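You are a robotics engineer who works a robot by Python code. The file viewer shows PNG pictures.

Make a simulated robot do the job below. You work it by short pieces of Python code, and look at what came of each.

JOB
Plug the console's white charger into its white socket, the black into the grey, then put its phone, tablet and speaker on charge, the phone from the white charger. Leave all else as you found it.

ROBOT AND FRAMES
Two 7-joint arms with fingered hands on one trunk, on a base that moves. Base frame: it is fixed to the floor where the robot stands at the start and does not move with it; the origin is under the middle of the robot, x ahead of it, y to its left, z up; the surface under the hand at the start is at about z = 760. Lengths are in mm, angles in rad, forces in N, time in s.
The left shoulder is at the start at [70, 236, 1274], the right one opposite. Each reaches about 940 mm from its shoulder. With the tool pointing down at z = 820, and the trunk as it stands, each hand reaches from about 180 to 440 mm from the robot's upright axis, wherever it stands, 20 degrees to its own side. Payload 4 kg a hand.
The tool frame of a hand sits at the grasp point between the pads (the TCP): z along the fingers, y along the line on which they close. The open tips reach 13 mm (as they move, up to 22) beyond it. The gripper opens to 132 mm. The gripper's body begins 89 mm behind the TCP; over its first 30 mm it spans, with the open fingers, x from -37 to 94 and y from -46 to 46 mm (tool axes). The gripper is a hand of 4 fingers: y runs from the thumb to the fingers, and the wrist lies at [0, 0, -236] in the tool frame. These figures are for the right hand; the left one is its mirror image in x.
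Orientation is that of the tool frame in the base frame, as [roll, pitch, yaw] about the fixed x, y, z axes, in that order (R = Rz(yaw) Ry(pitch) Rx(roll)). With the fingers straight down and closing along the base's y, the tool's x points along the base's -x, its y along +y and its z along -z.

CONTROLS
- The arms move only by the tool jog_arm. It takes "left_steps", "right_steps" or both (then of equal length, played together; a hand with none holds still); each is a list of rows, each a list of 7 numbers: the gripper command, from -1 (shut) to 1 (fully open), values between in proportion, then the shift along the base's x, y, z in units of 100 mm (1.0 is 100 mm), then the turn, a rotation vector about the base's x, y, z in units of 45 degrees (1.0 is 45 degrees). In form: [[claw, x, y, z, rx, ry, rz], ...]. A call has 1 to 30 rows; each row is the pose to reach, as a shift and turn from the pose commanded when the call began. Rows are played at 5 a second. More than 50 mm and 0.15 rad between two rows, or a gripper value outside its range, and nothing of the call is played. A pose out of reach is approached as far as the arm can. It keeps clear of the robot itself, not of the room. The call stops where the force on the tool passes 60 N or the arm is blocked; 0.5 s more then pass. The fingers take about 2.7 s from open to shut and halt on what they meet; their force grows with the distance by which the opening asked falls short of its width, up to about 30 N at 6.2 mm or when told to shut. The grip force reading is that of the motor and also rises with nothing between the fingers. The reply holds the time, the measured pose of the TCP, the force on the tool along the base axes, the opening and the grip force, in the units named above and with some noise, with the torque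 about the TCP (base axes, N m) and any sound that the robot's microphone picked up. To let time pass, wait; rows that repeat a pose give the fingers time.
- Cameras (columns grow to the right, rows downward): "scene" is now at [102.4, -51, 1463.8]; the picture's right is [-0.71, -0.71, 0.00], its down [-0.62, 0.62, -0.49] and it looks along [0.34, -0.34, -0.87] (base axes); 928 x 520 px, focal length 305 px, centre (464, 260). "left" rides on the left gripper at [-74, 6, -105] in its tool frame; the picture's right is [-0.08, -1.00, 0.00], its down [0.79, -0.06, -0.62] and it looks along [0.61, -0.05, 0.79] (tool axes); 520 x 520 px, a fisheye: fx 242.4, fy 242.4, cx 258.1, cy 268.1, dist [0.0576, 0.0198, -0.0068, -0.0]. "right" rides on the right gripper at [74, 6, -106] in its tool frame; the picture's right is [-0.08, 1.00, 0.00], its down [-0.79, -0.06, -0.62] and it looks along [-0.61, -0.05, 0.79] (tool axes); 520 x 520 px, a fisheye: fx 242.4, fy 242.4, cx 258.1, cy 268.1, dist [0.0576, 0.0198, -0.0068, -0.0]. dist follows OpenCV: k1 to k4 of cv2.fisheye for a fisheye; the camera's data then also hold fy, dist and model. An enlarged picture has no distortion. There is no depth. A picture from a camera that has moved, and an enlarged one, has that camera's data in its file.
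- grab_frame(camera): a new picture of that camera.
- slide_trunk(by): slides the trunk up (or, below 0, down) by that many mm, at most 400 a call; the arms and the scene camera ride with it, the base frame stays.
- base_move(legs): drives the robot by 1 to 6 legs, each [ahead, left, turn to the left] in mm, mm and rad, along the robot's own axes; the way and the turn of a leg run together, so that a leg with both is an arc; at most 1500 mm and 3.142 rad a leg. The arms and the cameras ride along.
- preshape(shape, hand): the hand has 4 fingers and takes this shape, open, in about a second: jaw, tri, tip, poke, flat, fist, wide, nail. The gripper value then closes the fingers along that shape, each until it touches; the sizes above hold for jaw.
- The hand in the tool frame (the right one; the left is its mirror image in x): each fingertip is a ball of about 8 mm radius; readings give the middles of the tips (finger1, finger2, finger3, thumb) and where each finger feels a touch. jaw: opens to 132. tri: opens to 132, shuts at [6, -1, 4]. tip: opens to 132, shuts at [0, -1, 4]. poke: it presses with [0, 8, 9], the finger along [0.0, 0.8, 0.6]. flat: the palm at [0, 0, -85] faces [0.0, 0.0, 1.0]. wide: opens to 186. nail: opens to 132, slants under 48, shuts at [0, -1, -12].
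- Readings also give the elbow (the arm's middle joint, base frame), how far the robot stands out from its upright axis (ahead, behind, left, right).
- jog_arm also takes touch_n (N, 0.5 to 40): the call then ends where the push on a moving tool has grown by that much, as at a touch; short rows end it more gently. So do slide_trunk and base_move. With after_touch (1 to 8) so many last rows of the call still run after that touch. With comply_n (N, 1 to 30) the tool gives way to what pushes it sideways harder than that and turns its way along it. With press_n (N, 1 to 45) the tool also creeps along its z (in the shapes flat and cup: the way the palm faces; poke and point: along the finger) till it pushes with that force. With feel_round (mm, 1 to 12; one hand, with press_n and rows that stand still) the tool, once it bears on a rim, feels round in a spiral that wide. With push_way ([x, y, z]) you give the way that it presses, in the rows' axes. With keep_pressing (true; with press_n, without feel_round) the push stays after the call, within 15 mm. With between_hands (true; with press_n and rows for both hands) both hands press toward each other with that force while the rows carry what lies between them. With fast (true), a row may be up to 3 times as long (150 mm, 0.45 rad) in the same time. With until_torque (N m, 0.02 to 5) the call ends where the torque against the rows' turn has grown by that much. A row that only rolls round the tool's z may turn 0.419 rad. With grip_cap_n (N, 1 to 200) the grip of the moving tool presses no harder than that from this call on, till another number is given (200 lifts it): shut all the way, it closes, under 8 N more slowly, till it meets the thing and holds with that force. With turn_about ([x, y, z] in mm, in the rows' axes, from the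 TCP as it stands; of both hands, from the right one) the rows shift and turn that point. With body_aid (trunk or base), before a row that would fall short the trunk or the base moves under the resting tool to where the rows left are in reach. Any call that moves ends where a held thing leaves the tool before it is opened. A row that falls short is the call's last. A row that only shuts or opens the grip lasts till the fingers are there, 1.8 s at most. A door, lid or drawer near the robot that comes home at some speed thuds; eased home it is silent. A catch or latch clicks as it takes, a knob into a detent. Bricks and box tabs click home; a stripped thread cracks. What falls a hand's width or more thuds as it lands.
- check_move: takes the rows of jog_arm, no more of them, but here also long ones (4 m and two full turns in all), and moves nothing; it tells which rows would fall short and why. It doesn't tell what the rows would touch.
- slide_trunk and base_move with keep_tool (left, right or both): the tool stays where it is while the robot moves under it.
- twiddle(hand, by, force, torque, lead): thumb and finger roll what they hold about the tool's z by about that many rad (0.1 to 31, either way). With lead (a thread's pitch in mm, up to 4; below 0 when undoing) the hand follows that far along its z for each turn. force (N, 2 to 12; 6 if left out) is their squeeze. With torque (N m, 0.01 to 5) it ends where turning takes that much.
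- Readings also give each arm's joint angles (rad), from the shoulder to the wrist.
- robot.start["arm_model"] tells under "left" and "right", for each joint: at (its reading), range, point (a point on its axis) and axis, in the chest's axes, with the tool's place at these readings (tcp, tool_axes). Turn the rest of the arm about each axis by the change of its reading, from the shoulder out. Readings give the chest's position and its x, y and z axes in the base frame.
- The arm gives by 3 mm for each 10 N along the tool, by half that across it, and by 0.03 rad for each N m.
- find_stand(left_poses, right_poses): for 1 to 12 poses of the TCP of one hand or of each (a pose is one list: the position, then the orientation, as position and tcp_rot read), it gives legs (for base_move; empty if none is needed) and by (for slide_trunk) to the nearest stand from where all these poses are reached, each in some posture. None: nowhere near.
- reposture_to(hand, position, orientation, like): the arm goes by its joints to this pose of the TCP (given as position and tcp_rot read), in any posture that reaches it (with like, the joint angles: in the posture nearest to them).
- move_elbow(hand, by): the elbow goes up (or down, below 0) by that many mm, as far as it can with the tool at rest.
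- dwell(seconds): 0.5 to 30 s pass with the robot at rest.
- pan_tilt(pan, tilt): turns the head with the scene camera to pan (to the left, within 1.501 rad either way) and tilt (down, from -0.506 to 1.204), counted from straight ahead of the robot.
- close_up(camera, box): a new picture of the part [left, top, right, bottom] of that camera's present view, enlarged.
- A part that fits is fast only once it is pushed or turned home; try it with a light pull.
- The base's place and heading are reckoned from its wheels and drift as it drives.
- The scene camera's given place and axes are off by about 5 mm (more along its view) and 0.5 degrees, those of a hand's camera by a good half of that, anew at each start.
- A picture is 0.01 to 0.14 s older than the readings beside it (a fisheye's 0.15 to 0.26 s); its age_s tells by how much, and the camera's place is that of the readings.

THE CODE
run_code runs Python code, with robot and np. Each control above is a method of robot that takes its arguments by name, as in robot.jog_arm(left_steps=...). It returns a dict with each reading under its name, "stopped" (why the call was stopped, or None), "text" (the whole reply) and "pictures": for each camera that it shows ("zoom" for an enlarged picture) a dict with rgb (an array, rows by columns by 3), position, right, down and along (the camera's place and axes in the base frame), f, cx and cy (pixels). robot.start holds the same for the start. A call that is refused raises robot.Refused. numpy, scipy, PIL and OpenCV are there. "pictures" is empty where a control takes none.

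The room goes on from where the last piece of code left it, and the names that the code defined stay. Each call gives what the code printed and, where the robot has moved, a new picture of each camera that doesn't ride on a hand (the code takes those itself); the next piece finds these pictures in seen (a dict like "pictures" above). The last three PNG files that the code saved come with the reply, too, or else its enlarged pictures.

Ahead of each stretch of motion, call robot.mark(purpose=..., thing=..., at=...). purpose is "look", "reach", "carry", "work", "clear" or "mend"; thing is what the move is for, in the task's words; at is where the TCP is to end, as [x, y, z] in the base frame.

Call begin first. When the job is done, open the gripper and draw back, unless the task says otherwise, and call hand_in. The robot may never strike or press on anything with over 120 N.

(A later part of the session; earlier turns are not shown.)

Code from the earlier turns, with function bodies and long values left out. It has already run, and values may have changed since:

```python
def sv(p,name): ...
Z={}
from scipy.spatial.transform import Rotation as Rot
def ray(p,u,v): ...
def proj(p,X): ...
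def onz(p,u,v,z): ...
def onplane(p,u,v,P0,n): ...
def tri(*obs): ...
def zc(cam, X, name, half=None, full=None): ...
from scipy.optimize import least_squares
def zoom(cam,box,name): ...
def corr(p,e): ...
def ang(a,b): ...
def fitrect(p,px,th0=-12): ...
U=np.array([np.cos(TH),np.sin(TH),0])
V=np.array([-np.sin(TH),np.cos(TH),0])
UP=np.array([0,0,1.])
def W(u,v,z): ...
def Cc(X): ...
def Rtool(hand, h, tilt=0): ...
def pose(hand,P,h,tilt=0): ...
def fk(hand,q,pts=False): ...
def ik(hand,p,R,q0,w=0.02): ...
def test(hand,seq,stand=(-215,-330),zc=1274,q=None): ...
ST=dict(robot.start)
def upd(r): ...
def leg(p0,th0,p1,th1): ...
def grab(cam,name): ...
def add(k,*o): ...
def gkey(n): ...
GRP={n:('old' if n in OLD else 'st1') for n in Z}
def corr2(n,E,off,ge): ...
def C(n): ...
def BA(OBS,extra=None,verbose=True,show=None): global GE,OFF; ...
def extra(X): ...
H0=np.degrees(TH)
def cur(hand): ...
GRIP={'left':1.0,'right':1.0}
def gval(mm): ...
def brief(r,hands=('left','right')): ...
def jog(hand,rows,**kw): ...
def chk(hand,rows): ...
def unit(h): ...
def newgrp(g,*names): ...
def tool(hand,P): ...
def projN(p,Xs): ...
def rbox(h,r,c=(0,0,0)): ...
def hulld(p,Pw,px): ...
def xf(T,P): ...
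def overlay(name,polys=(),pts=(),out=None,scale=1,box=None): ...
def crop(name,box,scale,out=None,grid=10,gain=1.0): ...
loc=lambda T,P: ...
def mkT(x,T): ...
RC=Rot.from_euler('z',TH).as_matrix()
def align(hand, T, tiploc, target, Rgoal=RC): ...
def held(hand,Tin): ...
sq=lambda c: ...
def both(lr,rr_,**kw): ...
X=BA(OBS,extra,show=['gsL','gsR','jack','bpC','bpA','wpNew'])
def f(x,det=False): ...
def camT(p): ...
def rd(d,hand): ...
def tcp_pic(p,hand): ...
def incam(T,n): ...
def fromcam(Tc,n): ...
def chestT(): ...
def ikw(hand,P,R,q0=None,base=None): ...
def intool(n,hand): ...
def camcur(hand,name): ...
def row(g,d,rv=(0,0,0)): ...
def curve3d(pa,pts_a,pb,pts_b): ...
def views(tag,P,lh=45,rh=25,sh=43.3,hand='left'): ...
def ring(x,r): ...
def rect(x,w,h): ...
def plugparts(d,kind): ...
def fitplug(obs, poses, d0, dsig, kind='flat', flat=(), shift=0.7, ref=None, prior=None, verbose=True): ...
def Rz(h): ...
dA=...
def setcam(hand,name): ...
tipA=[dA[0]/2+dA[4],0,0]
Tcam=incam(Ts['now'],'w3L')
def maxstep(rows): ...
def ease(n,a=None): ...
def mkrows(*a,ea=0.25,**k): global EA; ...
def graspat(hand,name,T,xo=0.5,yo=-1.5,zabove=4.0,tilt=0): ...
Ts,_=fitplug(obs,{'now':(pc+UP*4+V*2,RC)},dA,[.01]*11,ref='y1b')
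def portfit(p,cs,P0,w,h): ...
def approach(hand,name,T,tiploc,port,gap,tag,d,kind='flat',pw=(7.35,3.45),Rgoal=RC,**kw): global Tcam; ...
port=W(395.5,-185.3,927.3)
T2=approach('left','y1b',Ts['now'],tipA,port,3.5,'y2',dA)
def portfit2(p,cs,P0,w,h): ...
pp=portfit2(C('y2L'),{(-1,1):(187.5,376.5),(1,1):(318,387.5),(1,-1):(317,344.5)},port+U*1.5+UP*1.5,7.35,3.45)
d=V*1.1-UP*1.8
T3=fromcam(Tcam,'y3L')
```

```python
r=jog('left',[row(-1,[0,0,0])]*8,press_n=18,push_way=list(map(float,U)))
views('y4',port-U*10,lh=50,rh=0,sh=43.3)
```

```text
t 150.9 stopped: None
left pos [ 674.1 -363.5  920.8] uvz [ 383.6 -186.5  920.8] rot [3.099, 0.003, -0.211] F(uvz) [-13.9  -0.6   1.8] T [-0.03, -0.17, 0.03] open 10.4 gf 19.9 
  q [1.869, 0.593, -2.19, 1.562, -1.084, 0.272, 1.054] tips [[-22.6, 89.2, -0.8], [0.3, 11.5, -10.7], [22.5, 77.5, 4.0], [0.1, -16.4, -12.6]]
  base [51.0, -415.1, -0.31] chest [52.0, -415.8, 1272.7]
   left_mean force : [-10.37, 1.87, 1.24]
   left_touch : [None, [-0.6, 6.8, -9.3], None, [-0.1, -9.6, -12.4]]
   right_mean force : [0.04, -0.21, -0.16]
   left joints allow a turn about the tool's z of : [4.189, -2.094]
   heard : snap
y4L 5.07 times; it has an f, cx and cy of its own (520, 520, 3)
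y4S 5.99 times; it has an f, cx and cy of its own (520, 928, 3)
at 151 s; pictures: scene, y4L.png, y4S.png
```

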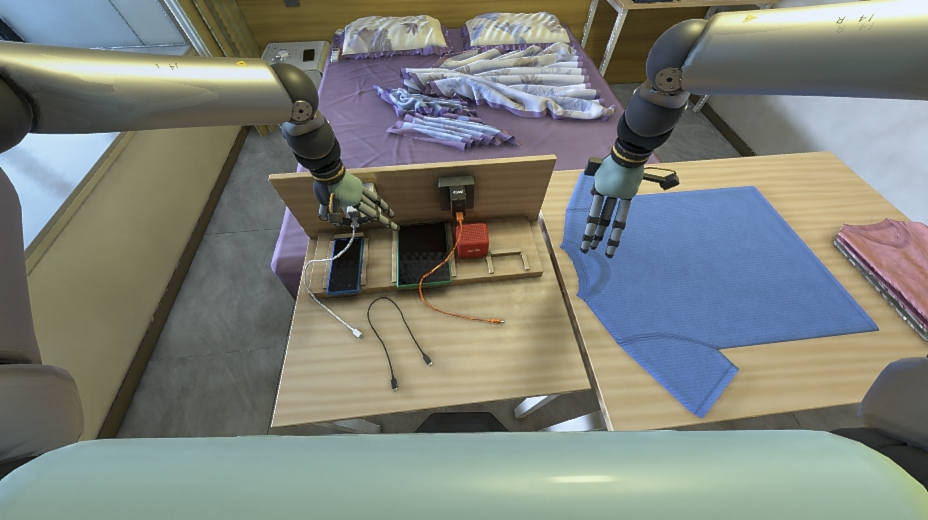

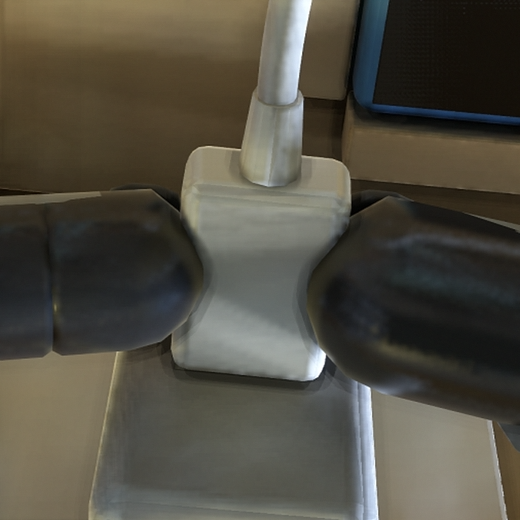

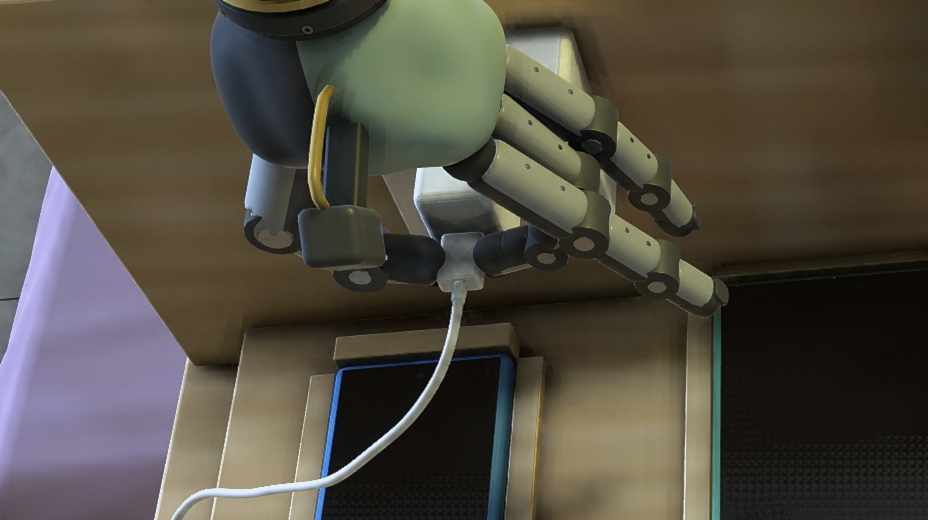

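```python
def release(hand,thing,op=36):
    p,_=cur(hand); robot.mark(purpose='clear',thing=thing,at=list(map(float,p-U*24+UP*36)))
    rows=[row(-1,-U*2.5),row(gval(op*0.6),-U*3),row(gval(op),-U*3),row(gval(op),-U*3),row(gval(op),-U*9+UP*14),row(gval(op),-U*24+UP*38)]
    return jog(hand,rows,grip_cap_n=200)
r=release('left','white cable')
zoom('scene',[290,285,445,372],'x8'); GRP['x8']='gx8'
```

```text
t 154.0 stopped: None
left pos [ 656.1 -362.3  961.6] uvz [ 365.7 -189.   961.6] rot [3.096, -0.005, -0.211] F(uvz) [0.4 0.4 0. ] T [-0.01, 0.02, -0.04] open 35.4 gf 0.1 
  q [1.95, 0.648, -2.149, 1.681, -1.154, 0.274, 1.105] tips [[-22.7, 102.0, -11.4], [0.8, 26.2, -10.5], [22.7, 100.7, -10.0], [-0.3, -28.6, -12.1]]
  base [51.0, -415.1, -0.31] chest [54.1, -416.6, 1273.3]
   left joints allow a turn about the tool's z of : [4.189, -1.92]
x8 5.98 times; it has an f, cx and cy of its own (520, 928, 3)
at 154 s; pictures: scene, x8.png
```

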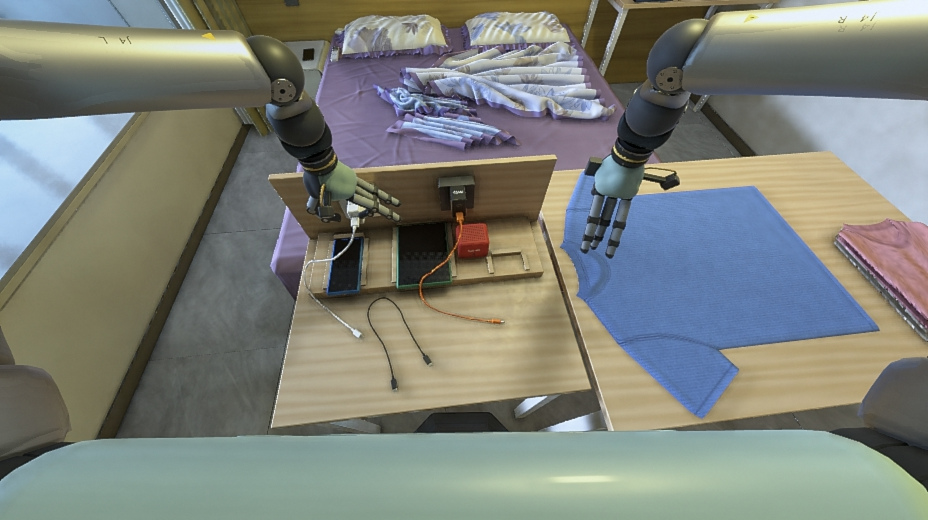

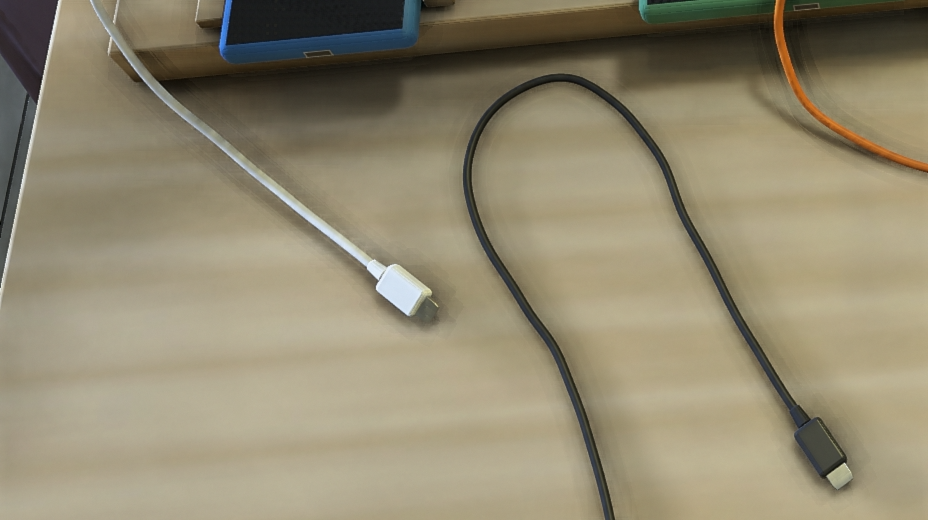

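```python
P0=onz(C('x8'),403,290,768)
full=grab('left','l14'); GRP['l14']='gx8'; print(proj(C('l14'),P0))
zc('left',P0,'x9',half=22,full=C('l14')); GRP['x9']='gx8'
crop('x8',(350,240,460,340),7); crop('k2',(225,310,425,460),4)
```

```text
[309.8   7.3]
x9 4.15 times; it has an f, cx and cy of its own (520, 520, 3)
at 154 s; pictures: x9.png, x8_c.png, k2_c.png
```

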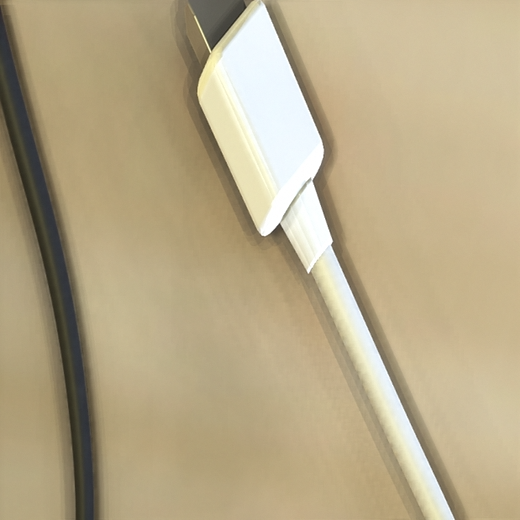

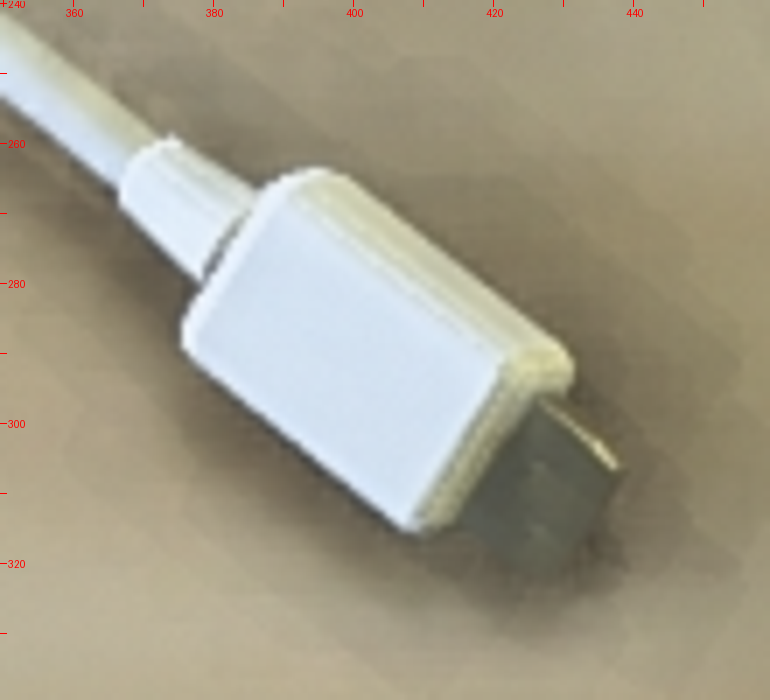

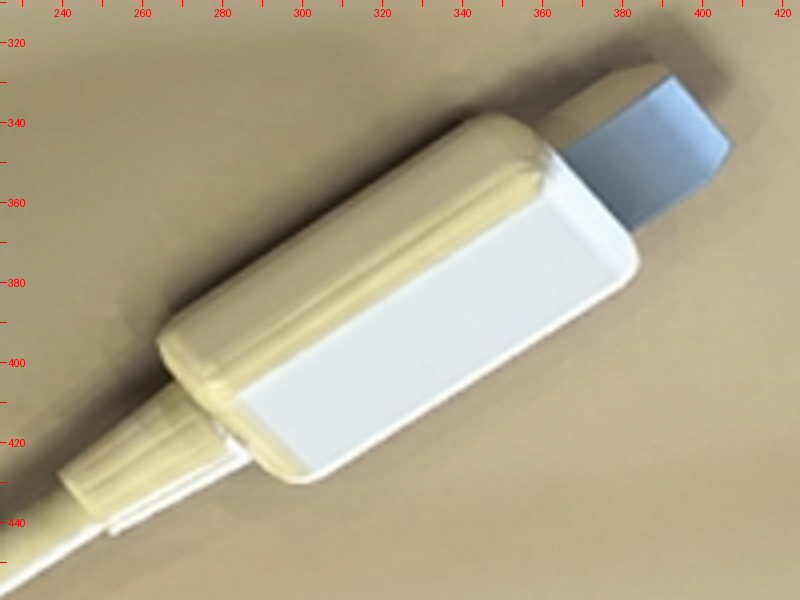

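```python
obs={'k2':('t',{'B':[(275,385.5),(330,346),(361,344),(378,363),(375,385.5),(315,425),(285,423),(268,403)],'M':[(365,334),(376,327.5),(400,336),(395,359)],'S':[(245,423),(262,408),(258,439),(280,427)],'send':(246,435)}),
'c1':('t',{'B':[(170,151),(215,135),(240,145),(241,172),(225,185),(180,200),(158,170)],'M':[(143,171),(133,185),(148,203)],'S':[(250,139),(268,134),(250,161),(268,153)],'send':(274,143)}),
'x8':('now',{'B':[(403,267.5),(422,283),(382,294),(402,311),(378,281),(388,265.5)],'M':[(432,301),(435,311),(420,319.5)],'S':[(376,260.5),(384,266),(369,271),(376,277)],'send':(369,263)}),
'x9':('now',{'B':[(205,115),(250,210),(275,35),(315,128),(318,170),(205,68),(245,13)],'S':[(290,243),(303,266),(318,198),(328,230)],'send':(320,258),'M':[(195,22),(205,42)]})}
k2=C('k2'); T0c=(X['wC']-UP*3,Rz(ang(onz(k2,246,435,760),onz(k2,400,338,760))))
T1c=(P0-UP*5,Rz(H0-130)@Rot.from_euler('x',25,degrees=True).as_matrix())
Ts,dC=fitplug(obs,{'t':T0c,'now':T1c},[21,12,6.5,1.6,7,4.1,1.3,1.3,8.2,2.7,2.2],[2,1.5,1,.4,1.5,.3,.2,.5,1,.4,.3],flat=('t',),ref='x9',shift=1.0)
pC=plugparts(dC,'flat'); print('lowest',min(xf(Ts['now'],pC[k])[:,2].min() for k in pC))
overlay('x9',[xf(Ts['now'],pC[k]) for k in pC],scale=2,box=(150,0,400,300))
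```

```text
dims [21.  12.   8.8  2.6  6.7  4.1  1.1  1.3  8.   2.9  2.2]
shifts {('left', 'gx8'): [-0.0, 0.0, -0.0], ('left', 'old'): [0.7, 0.3, -0.2], ('left', 'v2'): [-0.7, -0.3, -0.5], ('scene', 'gx8'): [0.2, -0.3, 0.0]}
{'k2B': [-3.5, -1.4, 1.3, 0.5, -0.4, 0.5, 1.5, 0.1], 'k2M': [1.3, 0.6, -0.5, 0.9], 'k2S': [-0.1, 1.1, -0.6, -0.7], 'k2send': [-0.1, -0.0], 'c1B': [0.3, 0.3, -0.6, -1.4, -0.1, -0.5, -1.3], 'c1M': [-1.6, 0.9, -0.1], 'c1S': [-0.3, 0.1, -0.2, -0.2], 'c1send': [-3.7, -0.2], 'x8B': [0.7, 0.9, -0.7, -0.6, -0.7, 0.2], 'x8M': [0.3, -0.2, 1.2], 'x8S': [-0.6, -0.7, 0.5, -0.4], 'x8send': [0.8, -0.4], 'x9B': [3.0, 0.5, -0.5, 1.0, 0.2, 0.1, -0.5], 'x9S': [0.5, 0.3, 0.3, -0.0], 'x9send': [0.1, 0.9], 'x9M': [-0.6, -1.8]}
t [179.2 -46.  760.6] rpy [ -0.3   0.1 125.6] tip [169.2 -32.1 760.5] sd [0.9 0.8 0.7] [0.5 0.8 0.3]
now [ 179.2 -159.7  768.2] rpy [  48.2    1.9 -132.7] tip [ 167.6 -172.3  767.7] sd [0.5 0.3 1.4] [2.2 2.1 0.7]
lowest 761.6967784831962
at 154 s; pictures: x9_o.png
```

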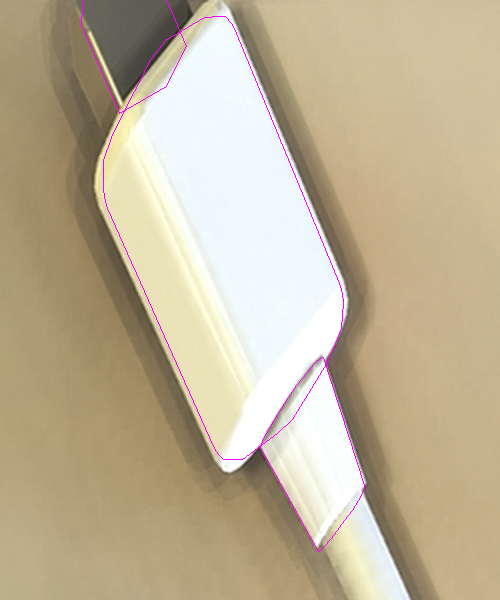

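```python
hg=H0-132.7; hcur=np.degrees(ST['left_tcp_rot'][2]); Pw=Ts['now'][0].copy(); Pw[2]=763
robot.mark(purpose='reach',thing='white cable',at=list(map(float,Pw)))
rows=mkrows('left',Pw+UP*36,Rtool('left',hg),via=[W(290,-200,950),W(200,-180,880)],dyaw=hg-hcur,g=gval(24),ea=0.2,n=21)
print(maxstep(rows)); t=robot.check_move(left_steps=rows)['text']; print(t)
if t.startswith('every'):
    r=jog('left',rows)
    views('z1',Pw,lh=45,rh=20,sh=0); sv(Z['z1Lf'],'z1Lf.png')
```

```text
(np.float64(18.43607468563428), 0.13768370094265697)
every row is in reach
left fingertips at the last pose, as now bent (base frame): [[441.0, -197.0, 809.0], [466.0, -272.0, 808.0], [404.0, -224.0, 807.0], [498.0, -316.0, 810.0]]
t 158.4 stopped: None
left pos [ 479.6 -293.5  795.9] uvz [ 178.8 -158.1  795.9] rot [3.136, -0.002, -2.519] F(uvz) [0.3 0.2 0.2] T [0.09, 0.05, -0.03] open 24.9 gf 0.2 
  q [1.573, 0.864, -2.183, 2.133, -1.038, -0.309, -1.028] tips [[-22.7, 96.5, -7.3], [0.6, 19.7, -10.7], [23.4, 101.8, -11.6], [0.0, -21.9, -11.8]]
  base [51.1, -415.1, -0.31] chest [54.5, -416.4, 1273.1]
   left joints allow a turn about the tool's z of : [1.92, -4.014]
z1L 5.53 times; it has an f, cx and cy of its own (520, 520, 3)
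z1R 8.00 times; it has an f, cx and cy of its own (520, 520, 3)
at 158 s; pictures: scene, z1L.png, z1R.png, z1Lf.png
```

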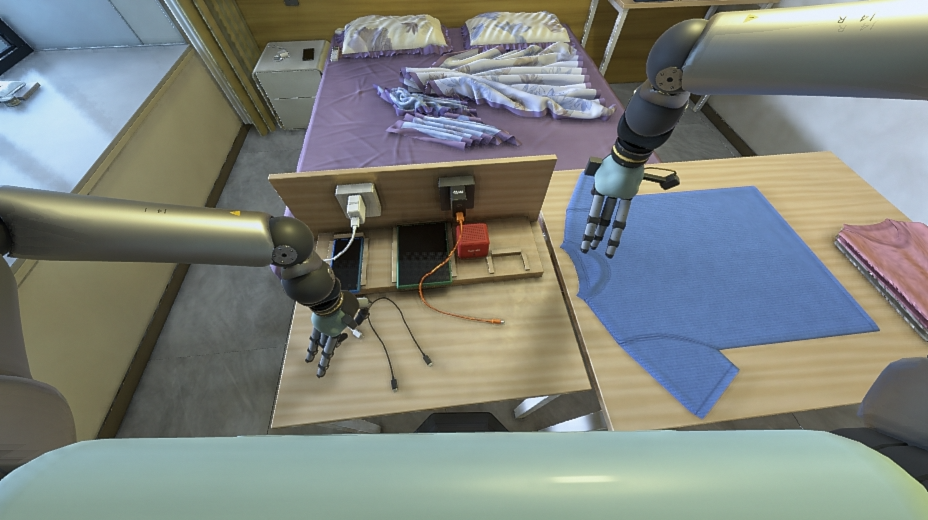

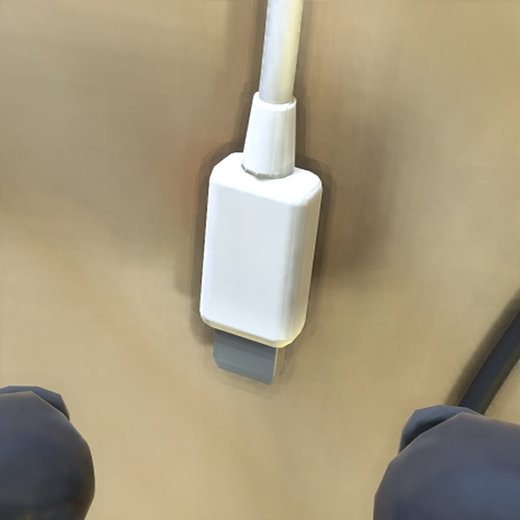

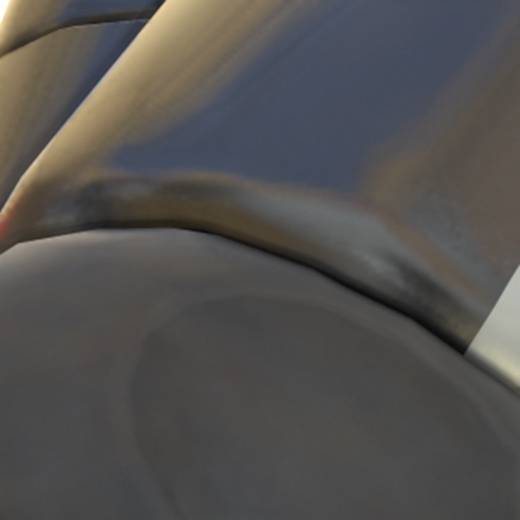

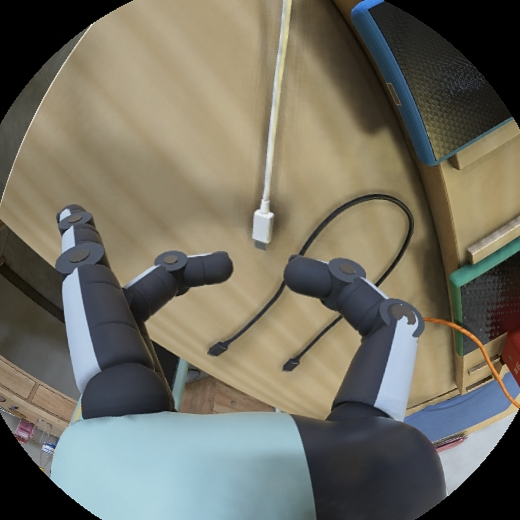

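```python
obs['z1L']=('now',{'B':[(208,200),(204,255),(200,310),(225,334),(275,347),(305,330),(313,260),(321,200),(305,170),(235,153),(214,167)],'M':[(214,345),(214,358),(235,374),(262,382),(276,365)],'S':[(252,105),(245,145),(296,110),(295,155)],'send':(276,98)})
obs['x9']=('now',{'B':[(205,115),(250,210),(275,35),(315,128),(318,170),(205,68),(245,13)],'S':[(290,243),(303,266),(318,198),(328,230)],'send':(320,258)})
Ts,dC=fitplug(obs,{'t':T0c,'now':(Ts['now'][0]-UP*3,Rz(H0-132)@Rot.from_euler('x',30,degrees=True).as_matrix())},[21,12,6.8,1.6,7,4.1,1.3,1.3,8.2,2.9,2.2],[2,1.5,.4,.2,1.5,.3,.2,.5,1,.4,.3],flat=('t',),ref='z1L',shift=1.0)
pC=plugparts(dC,'flat'); print('lowest',min(xf(Ts['now'],pC[k])[:,2].min() for k in pC))
overlay('z1L',[xf(Ts['now'],pC[k]) for k in pC],scale=3,box=(160,70,360,400))
overlay('k2',[xf(Ts['t'],pC[k]) for k in pC],scale=4,box=(225,310,425,460))
```

```text
dims [21.1 12.1  6.3  1.7  6.4  3.8  1.4  1.6  8.2  3.   2.2]
shifts {('left', 'gx8'): [-3.6, -0.1, 0.1], ('left', 'gz1'): [0.0, 0.0, -0.0], ('left', 'old'): [0.5, 0.1, 0.1], ('left', 'v2'): [-0.5, -0.1, 0.0], ('scene', 'gx8'): [0.9, -0.1, 0.2]}
{'k2B': [-1.3, 0.9, 0.5, -0.1, 2.0, 2.8, 1.8, -0.0], 'k2M': [1.2, 0.5, -0.0, 0.5], 'k2S': [-0.3, 1.0, -0.9, -1.0], 'k2send': [-0.6, 0.4], 'c1B': [0.5, 0.6, -0.1, -1.4, 0.1, -0.3, -1.4], 'c1M': [-0.7, 1.3, 0.5], 'c1S': [-0.4, -0.1, -0.5, -0.5], 'c1send': [-3.1, -0.4], 'x8B': [0.8, 0.7, -0.8, -0.4, -0.7, -0.2], 'x8M': [-1.1, -1.0, 0.7], 'x8S': [-0.4, -0.6, 0.1, -0.7], 'x8send': [0.6, -0.0], 'x9B': [-0.0, -1.7, -1.0, -0.2, -0.3, -0.2, 0.1], 'x9S': [0.4, 0.4, 0.7, 0.0], 'x9send': [-0.1, 0.2], 'z1LB': [-0.0, -0.3, -0.5, 1.3, -1.2, 2.5, 0.0, -0.2, 0.5, -0.2, 0.0], 'z1LM': [0.9, -0.2, 0.1, -0.4, -4.7], 'z1LS': [0.5, -0.0, -0.1, 0.0], 'z1Lsend': [-0.6, -0.2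]}
t [179.3 -45.9 759.7] rpy [ -0.7   0.  125.6] tip [169.4 -32.1 759.7] sd [0.9 0.8 0.6] [0.6 0.9 0.3]
now [ 180.6 -158.3  762.5] rpy [  23.1    1.6 -132.1] tip [ 169.2 -170.9  762. ] sd [0.3 0.3 0.8] [1.5 1.1 0.2]
lowest 757.5052774946297
at 158 s; pictures: z1L_o.png, k2_o.png
```

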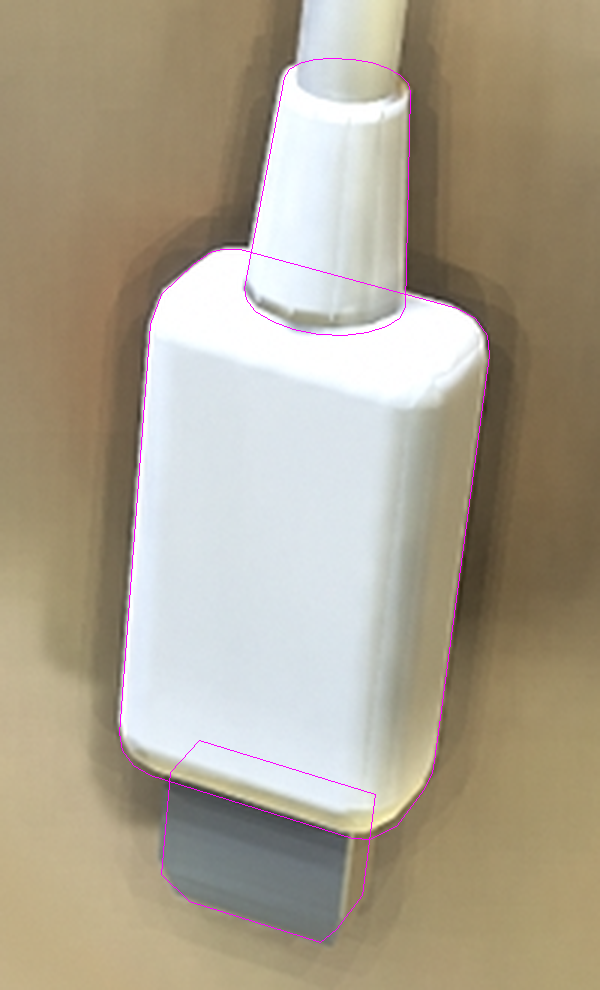

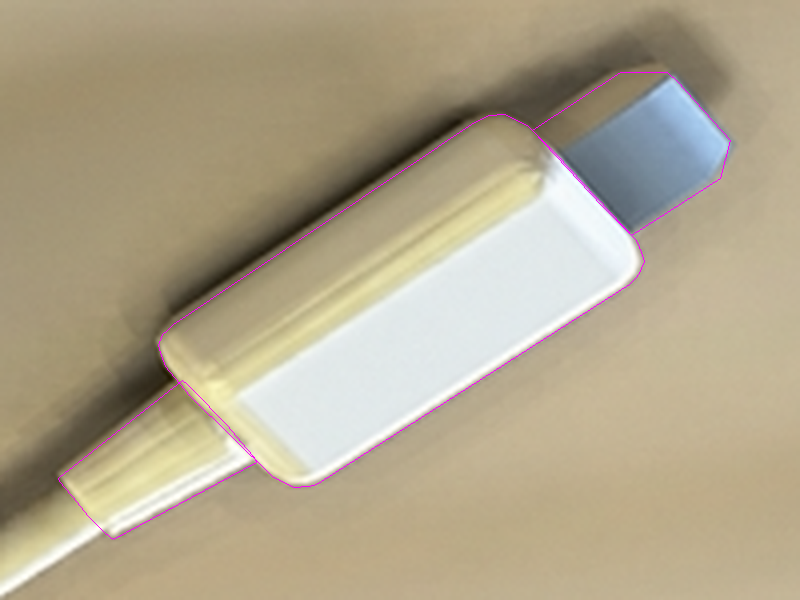

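```python
P,R=graspat('left','z1L',Ts['now'],xo=0.5,yo=-1.5)
r=jog('left',mkrows('left',P,R,n=4))
g=GRIP['left']
r=jog('left',[row(g,-UP*1.5)]*5,press_n=3)
r=jog('left',[row(-1,[0,0,0])]*4,press_n=3,grip_cap_n=5)
zoom('left',[215,215,315,315],'z2'); GRP['z2']='gz2'
```

```text
t 159.6 stopped: None
left pos [ 482.8 -292.4  760.5] uvz [ 181.8 -156.4  760.5] rot [3.141, 0.002, -2.518] F(uvz) [ 0.   0.3 -0.4] T [-0.01, -0.01, 0.01] open 24.9 gf 0.0 
  q [1.456, 0.852, -2.154, 2.047, -0.99, -0.363, -1.101] tips [[-22.1, 97.9, -7.1], [0.6, 19.7, -10.7], [23.4, 101.8, -11.6], [0.0, -21.9, -11.8]]
  base [51.1, -415.1, -0.31] chest [54.4, -416.2, 1273.6]
   left joints allow a turn about the tool's z of : [1.92, -4.189]
t 160.8 stopped: None
left pos [ 482.5 -293.7  756.5] uvz [ 181.7 -157.7  756.5] rot [-3.14, 0.004, -2.519] F(uvz) [-0.1 -0.9  2.7] T [0.0, 0.0, -0.02] open 24.9 gf 0.1 
  q [1.445, 0.846, -2.155, 2.039, -0.979, -0.37, -1.107] tips [[-23.5, 101.6, -10.1], [0.6, 19.7, -10.7], [23.4, 101.8, -11.6], [0.0, -21.9, -11.8]]
  base [51.1, -415.1, -0.31] chest [54.3, -416.5, 1273.5]
   left_mean force : [0.41, -0.14, 0.8]
   left_touch : [None, [1.5, 16.9, -3.0], None, [-0.3, -22.1, -3.1]]
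   right_mean force : [0.15, 0.02, 0.19]
   left joints allow a turn about the tool's z of : [1.92, -4.189]
t 162.1 stopped: None
left pos [ 482.2 -291.7  756.7] uvz [ 181.  -155.8  756.7] rot [3.136, 0.003, -2.518] F(uvz) [-0.9  1.2  2.9] T [0.25, 0.17, 0.05] open 10.0 gf 5.2 
  q [1.445, 0.845, -2.155, 2.035, -0.983, -0.367, -1.107] tips [[-23.0, 100.4, -8.6], [0.3, 10.3, -12.3], [22.8, 100.3, -10.0], [0.6, -16.6, -12.6]]
  base [51.0, -415.1, -0.31] chest [54.2, -416.5, 1273.5]
   left_mean force : [-0.06, -0.18, 3.34]
   left_touch : [[-23.5, 99.5, -2.9], [0.2, 3.6, -9.8], [23.0, 100.0, -3.4], [-0.3, -9.3, -10.1]]
   right_mean force : [0.0, -0.05, -0.15]
   left joints allow a turn about the tool's z of : [1.92, -4.189]
z2 5.06 times; it has an f, cx and cy of its own (520, 520, 3)
at 162 s; pictures: scene, z2.png
```

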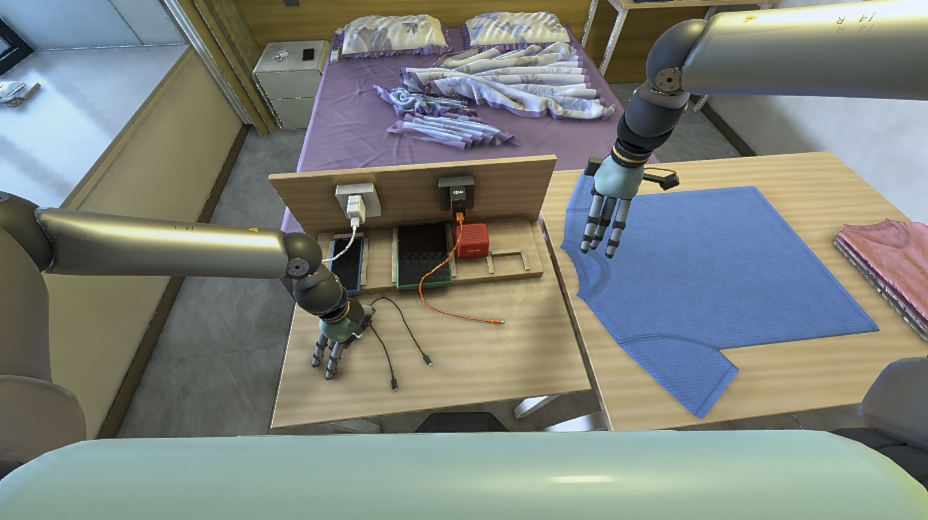

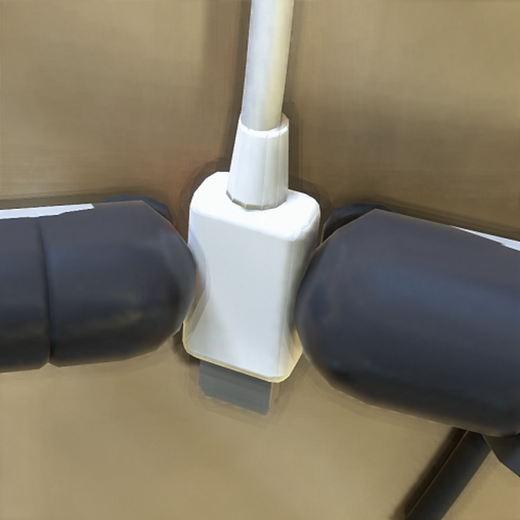

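```python
PH=X['phport']; print(Cc(PH))
r=jog('left',[row(-1,[0,0,0])]*2,press_n=3,grip_cap_n=11)
robot.mark(purpose='carry',thing='white cable to phone',at=list(map(float,PH-U*11)))
r=jog('left',[row(-1,UP*z) for z in(8,18,32,45)])
zoom('left',[215,215,315,315],'z3'); GRP['z3']='gz3'
```

```text
[ 276.9 -125.9  791.8]
t 163.0 stopped: None
left pos [ 481.7 -292.3  759.5] uvz [ 180.7 -156.5  759.5] rot [3.127, 0.004, -2.521] F(uvz) [-1.5  2.   7.5] T [0.43, 0.28, -0.02] open 7.8 gf 5.1 
  q [1.45, 0.84, -2.154, 2.035, -0.998, -0.358, -1.096] tips [[-23.0, 94.9, -5.9], [0.1, 9.4, -11.7], [23.5, 96.9, -7.6], [-0.4, -15.2, -12.6]]
  base [51.0, -415.0, -0.31] chest [53.7, -416.4, 1273.6]
   left_mean force : [-1.01, 1.49, 6.32]
   left_touch : [[-22.6, 95.0, 0.3], [-0.5, 5.4, -6.6], [23.1, 95.7, -0.1], [0.5, -7.7, -8.7]]
   right_mean force : [0.15, 0.02, -0.14]
   left joints allow a turn about the tool's z of : [1.92, -4.189]
t 164.3 stopped: None
left pos [ 485.1 -292.8  802.2] uvz [ 184.1 -156.3  802.2] rot [-3.139, 0.004, -2.519] F(uvz) [ 0.1 -0.9  0.1] T [0.0, 0.02, 0.0] open 4.5 gf 10.8 
  q [1.534, 0.89, -2.114, 2.136, -1.084, -0.321, -1.037] tips [[-22.6, 84.0, 1.3], [0.2, 8.8, -11.1], [22.9, 84.4, -0.2], [0.3, -11.5, -13.6]]
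  base [51.1, -415.1, -0.31] chest [54.3, -416.4, 1273.5]
   left_touch : [None, [1.5, 4.1, -2.8], None, [-0.7, -5.4, -7.5]]
   left joints allow a turn about the tool's z of : [1.92, -4.014]
z3 5.06 times; it has an f, cx and cy of its own (520, 520, 3)
at 164 s; pictures: scene, z3.png
```

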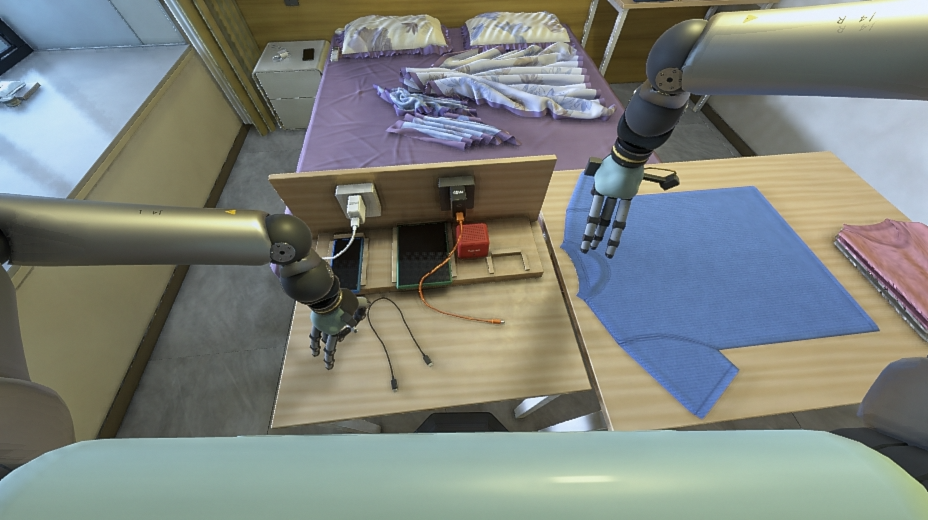

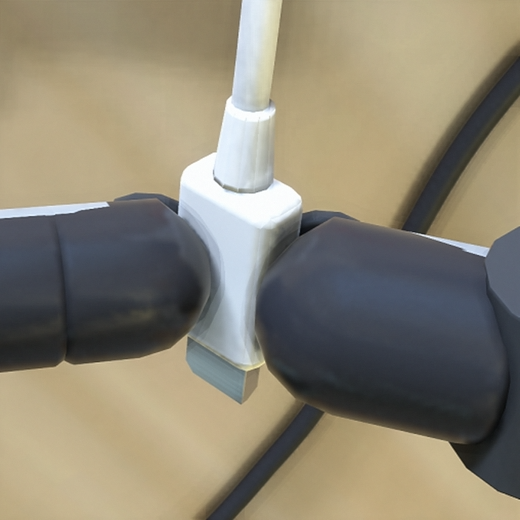

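```python
dC=np.array([21.1,12.1,6.4,1.7,6.5,4.1,1.3,1.5,8.2,3.0,2.2])
pC=plugparts(dC,'flat'); tipC=[dC[0]/2+dC[4],0,0]
crop('z3',(160,80,330,420),3)
pc,Rc=tcp_pic(Z['z3'],'left')
o={'z3':('now',{'B':[(182,172),(197,160),(212,153),(290,187),(301,205),(300,225),(179,200),(215,353),(245,370),(262,366)],'M':[(187,350),(188,365),(215,385),(243,402),(255,389),(259,375)],'S':[(225,112),(217,160),(275,115),(274,165)],'send':(252,103)})}
Ts,_=fitplug(o,{'now':(pc+UP*5,Rz(H0-132)@Rot.from_euler('x',50,degrees=True).as_matrix())},dC,[.01]*11,ref='z3')
print('in tool',Rc.T@(Ts['now'][0]-pc))
overlay('z3',[xf(Ts['now'],pC[k]) for k in pC],scale=3,box=(160,80,330,420))
```

```text
dims [21.1 12.1  6.4  1.7  6.5  4.1  1.3  1.5  8.2  3.   2.2]
shifts {('left', 'gz3'): [0.0, 0.0, 0.0]}
{'z3B': [0.8, 0.5, -0.5, -0.1, -1.6, -0.2, 0.7, 0.2, -0.5, 0.3], 'z3M': [-0.1, -0.1, -0.3, 2.2, -0.8, -0.2], 'z3S': [0.3, -1.7, 0.4, 0.0], 'z3send': [-0.8, 0.1]}
now [ 182.  -159.3  806.6] rpy [  40.7    0.2 -132.2] tip [ 170.6 -171.9  806.5] sd [0.3 0.3 0.5] [1.  0.8 0.2]
in tool [ 1.4 -0.8 -2.9]
at 164 s; pictures: z3_c.png, z3_o.png
```

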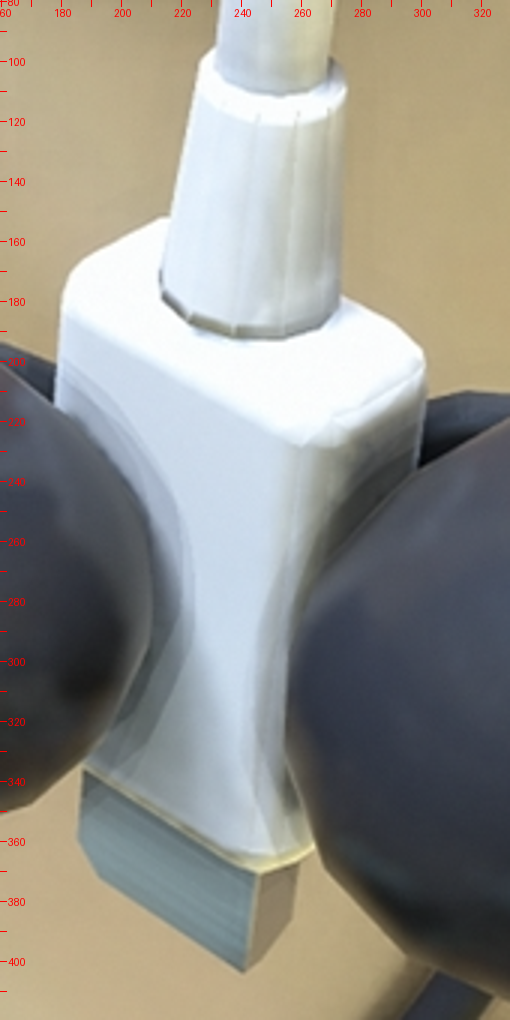

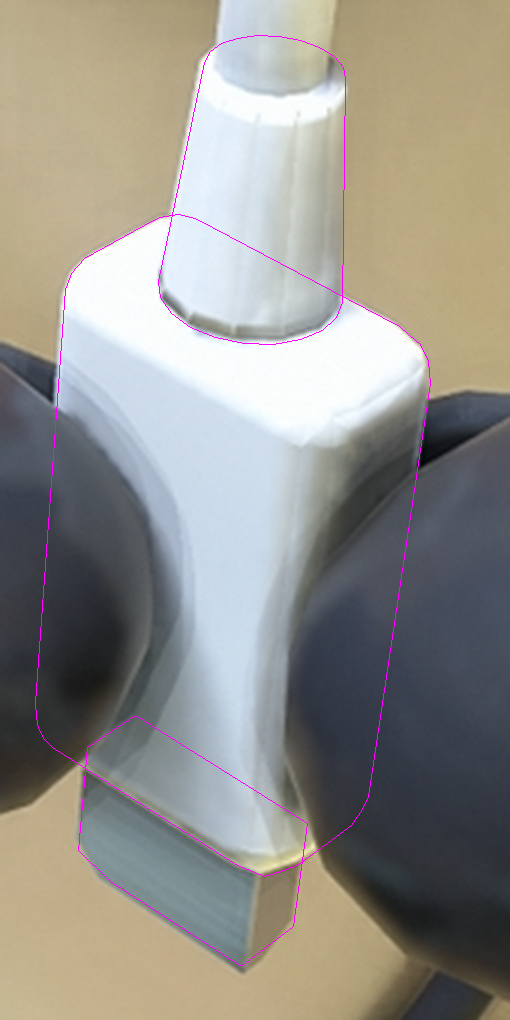

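```python
setcam('left','z3'); Tcam=incam(Ts['now'],'z3')
P,R=align('left',Ts['now'],tipC,PH-U*22+UP*1)
rows=mkrows('left',P,R,via=[W(190,-150,826),W(208,-132,815)],dyaw=132.2,ea=0.2,n=23,rspan=(0,0.95))
print(Cc(P),maxstep(rows)); t=robot.check_move(left_steps=rows)['text']; print(t)
if t.startswith('every'):
    r=jog('left',rows)
    views('A1',PH-U*25,lh=55,rh=20); sv(Z['A1Lf'],'A1Lf.png'); sv(Z['A1L'],'A1L.png'); sv(Z['A1S'],'A1S.png')
```

```text
[ 236.4 -128.4  791. ] (np.float64(5.739713252624415), 0.1381390176892628)
every row is in reach
left fingertips at the last pose, as now bent (base frame): [[506.0, -334.0, 841.0], [541.0, -276.0, 803.0], [551.0, -343.0, 843.0], [545.0, -258.0, 792.0]]
t 168.3 stopped: stopped in row 18 (left hand): the held thing left the tool; the commanded pose is now the measured one
left pos [ 524.9 -272.8  806.1] uvz [ 218.9 -128.5  806.1] rot [2.592, 0.001, -0.735] F(uvz) [0.8 1.  1. ] T [-0.04, 0.03, -0.02] open 0.0 gf 11.2 
  q [1.333, 1.107, -1.857, 1.705, -1.002, 0.372, 0.152] tips [[-23.2, 77.4, 4.1], [-0.1, 2.5, -12.4], [22.7, 77.2, 3.1], [0.7, -8.9, -12.9]]
  base [51.0, -415.1, -0.31] chest [53.2, -415.9, 1272.8]
   left joints allow a turn about the tool's z of : [3.316, -2.967]
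   stopped in row 18 (left hand) : the held thing left the tool; the commanded pose is now the measured one
A1L 4.41 times; it has an f, cx and cy of its own (520, 520, 3)
A1R 8.00 times; it has an f, cx and cy of its own (520, 520, 3)
A1S 5.98 times; it has an f, cx and cy of its own (520, 928, 3)
at 168 s; pictures: scene, A1Lf.png, A1L.png, A1S.png
```

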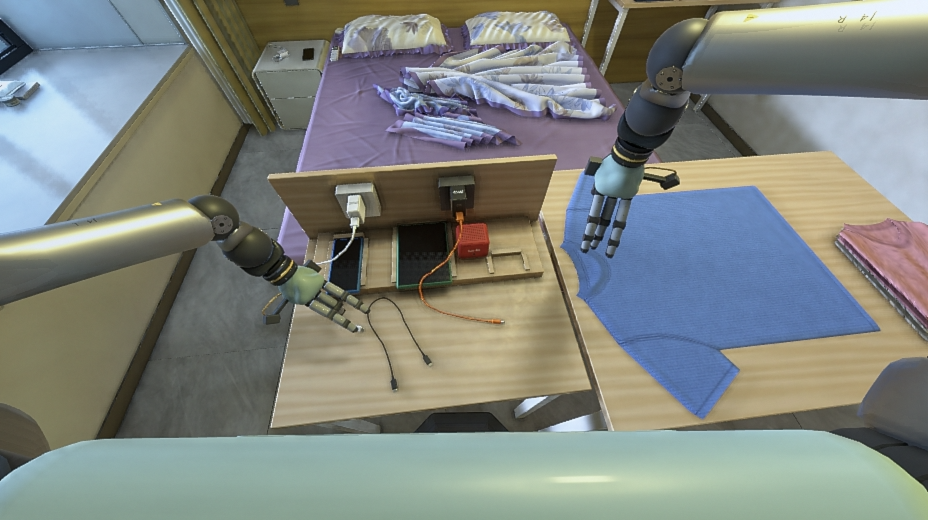

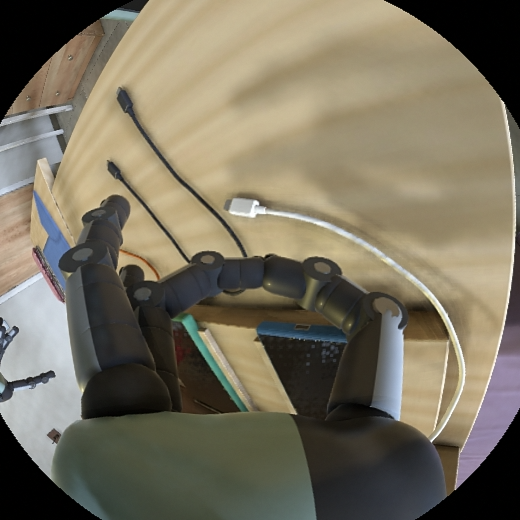

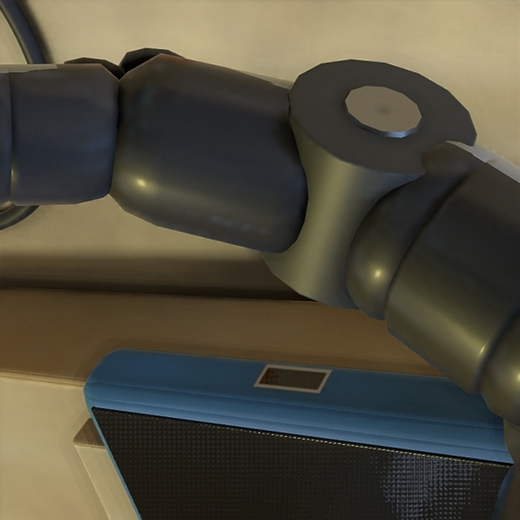

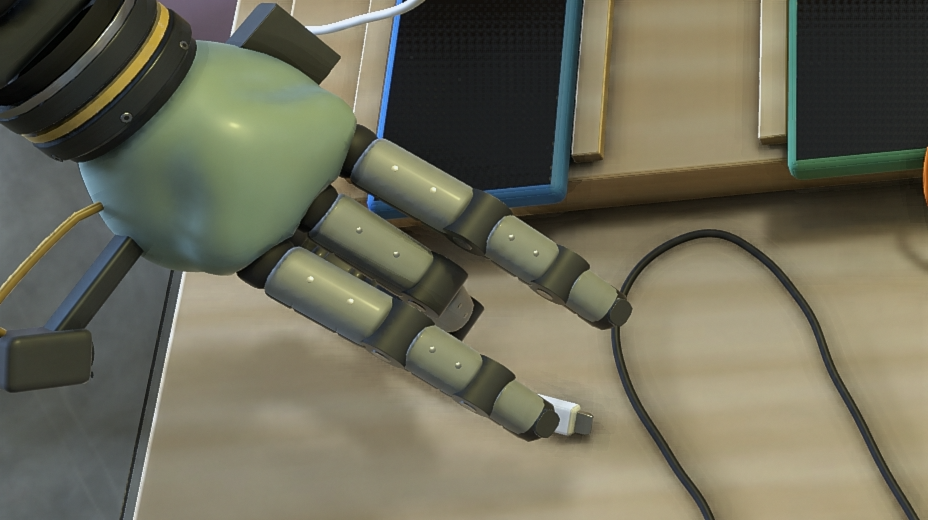

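```python
zoom('left',[210,175,290,245],'A2'); GRP['A2']='gA1'
crop('A2',(60,120,420,320),3); crop('A1S',(530,385,610,450),8)
```

```text
A2 6.19 times; it has an f, cx and cy of its own (520, 520, 3)
at 168 s; pictures: A2.png, A2_c.png, A1S_c.png
```

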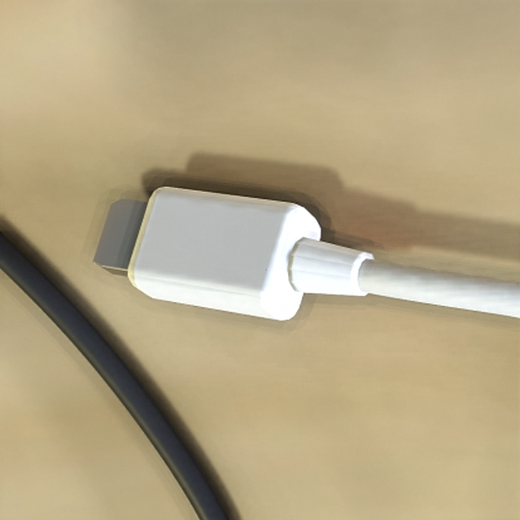

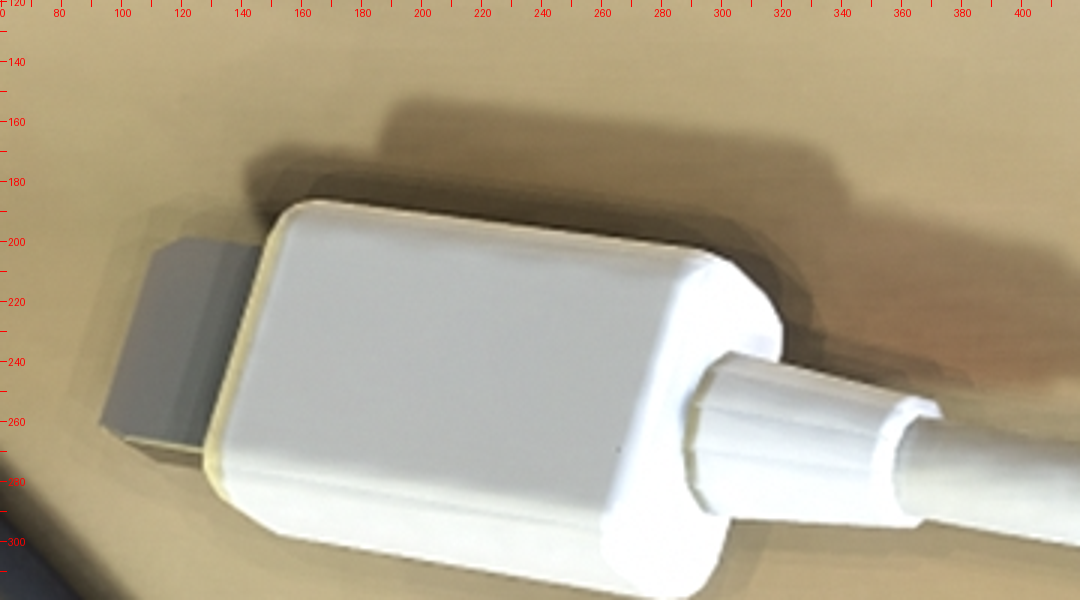

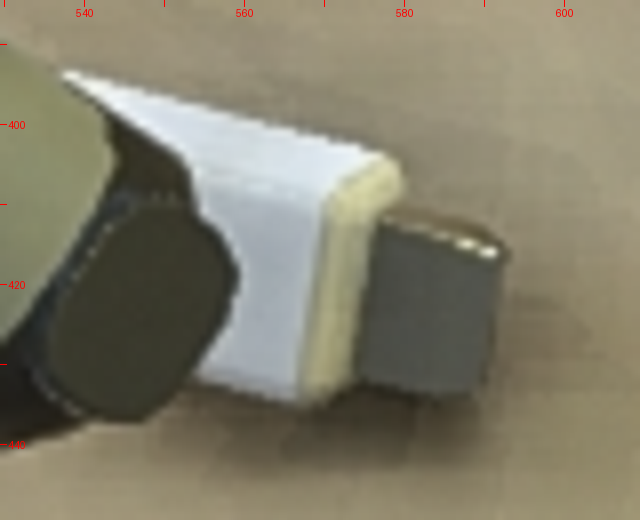

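```python
o={'A2':('now',{'B':[(175,187),(280,202),(312,215),(320,232),(300,305),(270,318),(160,299),(135,286),(133,245),(147,202)],'M':[(130,200),(107,212),(96,252),(108,271),(122,275)],'S':[(310,238),(360,251),(310,292),(355,295)],'send':(366,274)}),
'A1S':('now',{'B':[(545,395),(570,402),(560,433.5),(579,407)],'M':[(583,411),(592,420),(590,430),(582,433.5)]})}
P0=onz(C('A2'),220,250,762)
Ts,_=fitplug(o,{'now':(P0,Rz(H0-105)@Rot.from_euler('x',50,degrees=True).as_matrix())},dC,[.01]*11,ref='A2')
print('lowest',min(xf(Ts['now'],pC[k])[:,2].min() for k in pC))
overlay('A2',[xf(Ts['now'],pC[k]) for k in pC],scale=3,box=(60,120,420,340))
zoom('scene',[250,200,460,380],'A3'); GRP['A3']='gA1'
```

```text
dims [21.1 12.1  6.4  1.7  6.5  4.1  1.3  1.5  8.2  3.   2.2]
shifts {('left', 'gA1'): [-0.0, -0.0, -0.0], ('scene', 'gA1'): [0.4, 1.4, 0.4]}
{'A2B': [0.1, -1.1, -0.9, -0.4, 0.6, -0.5, 0.1, -1.6, 0.8, -0.6], 'A2M': [-1.0, 0.4, -0.2, -0.5, 0.1], 'A2S': [-0.6, -0.2, -1.0, -0.2], 'A2send': [-0.1, 0.4], 'A1SB': [0.5, 0.0, 0.2, -0.7], 'A1SM': [-0.2, -0.0, -0.2, -0.1]}
now [ 194.3 -159.1  763.6] rpy [  37.6    1.1 -110.5] tip [ 188.3 -175.1  763.3] sd [0.  0.6 0.7] [1.  1.3 0.3]
lowest 757.9333362483985
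A3 2.89 times; it has an f, cx and cy of its own (520, 928, 3)
at 168 s; pictures: A2_o.png, A3.png
```

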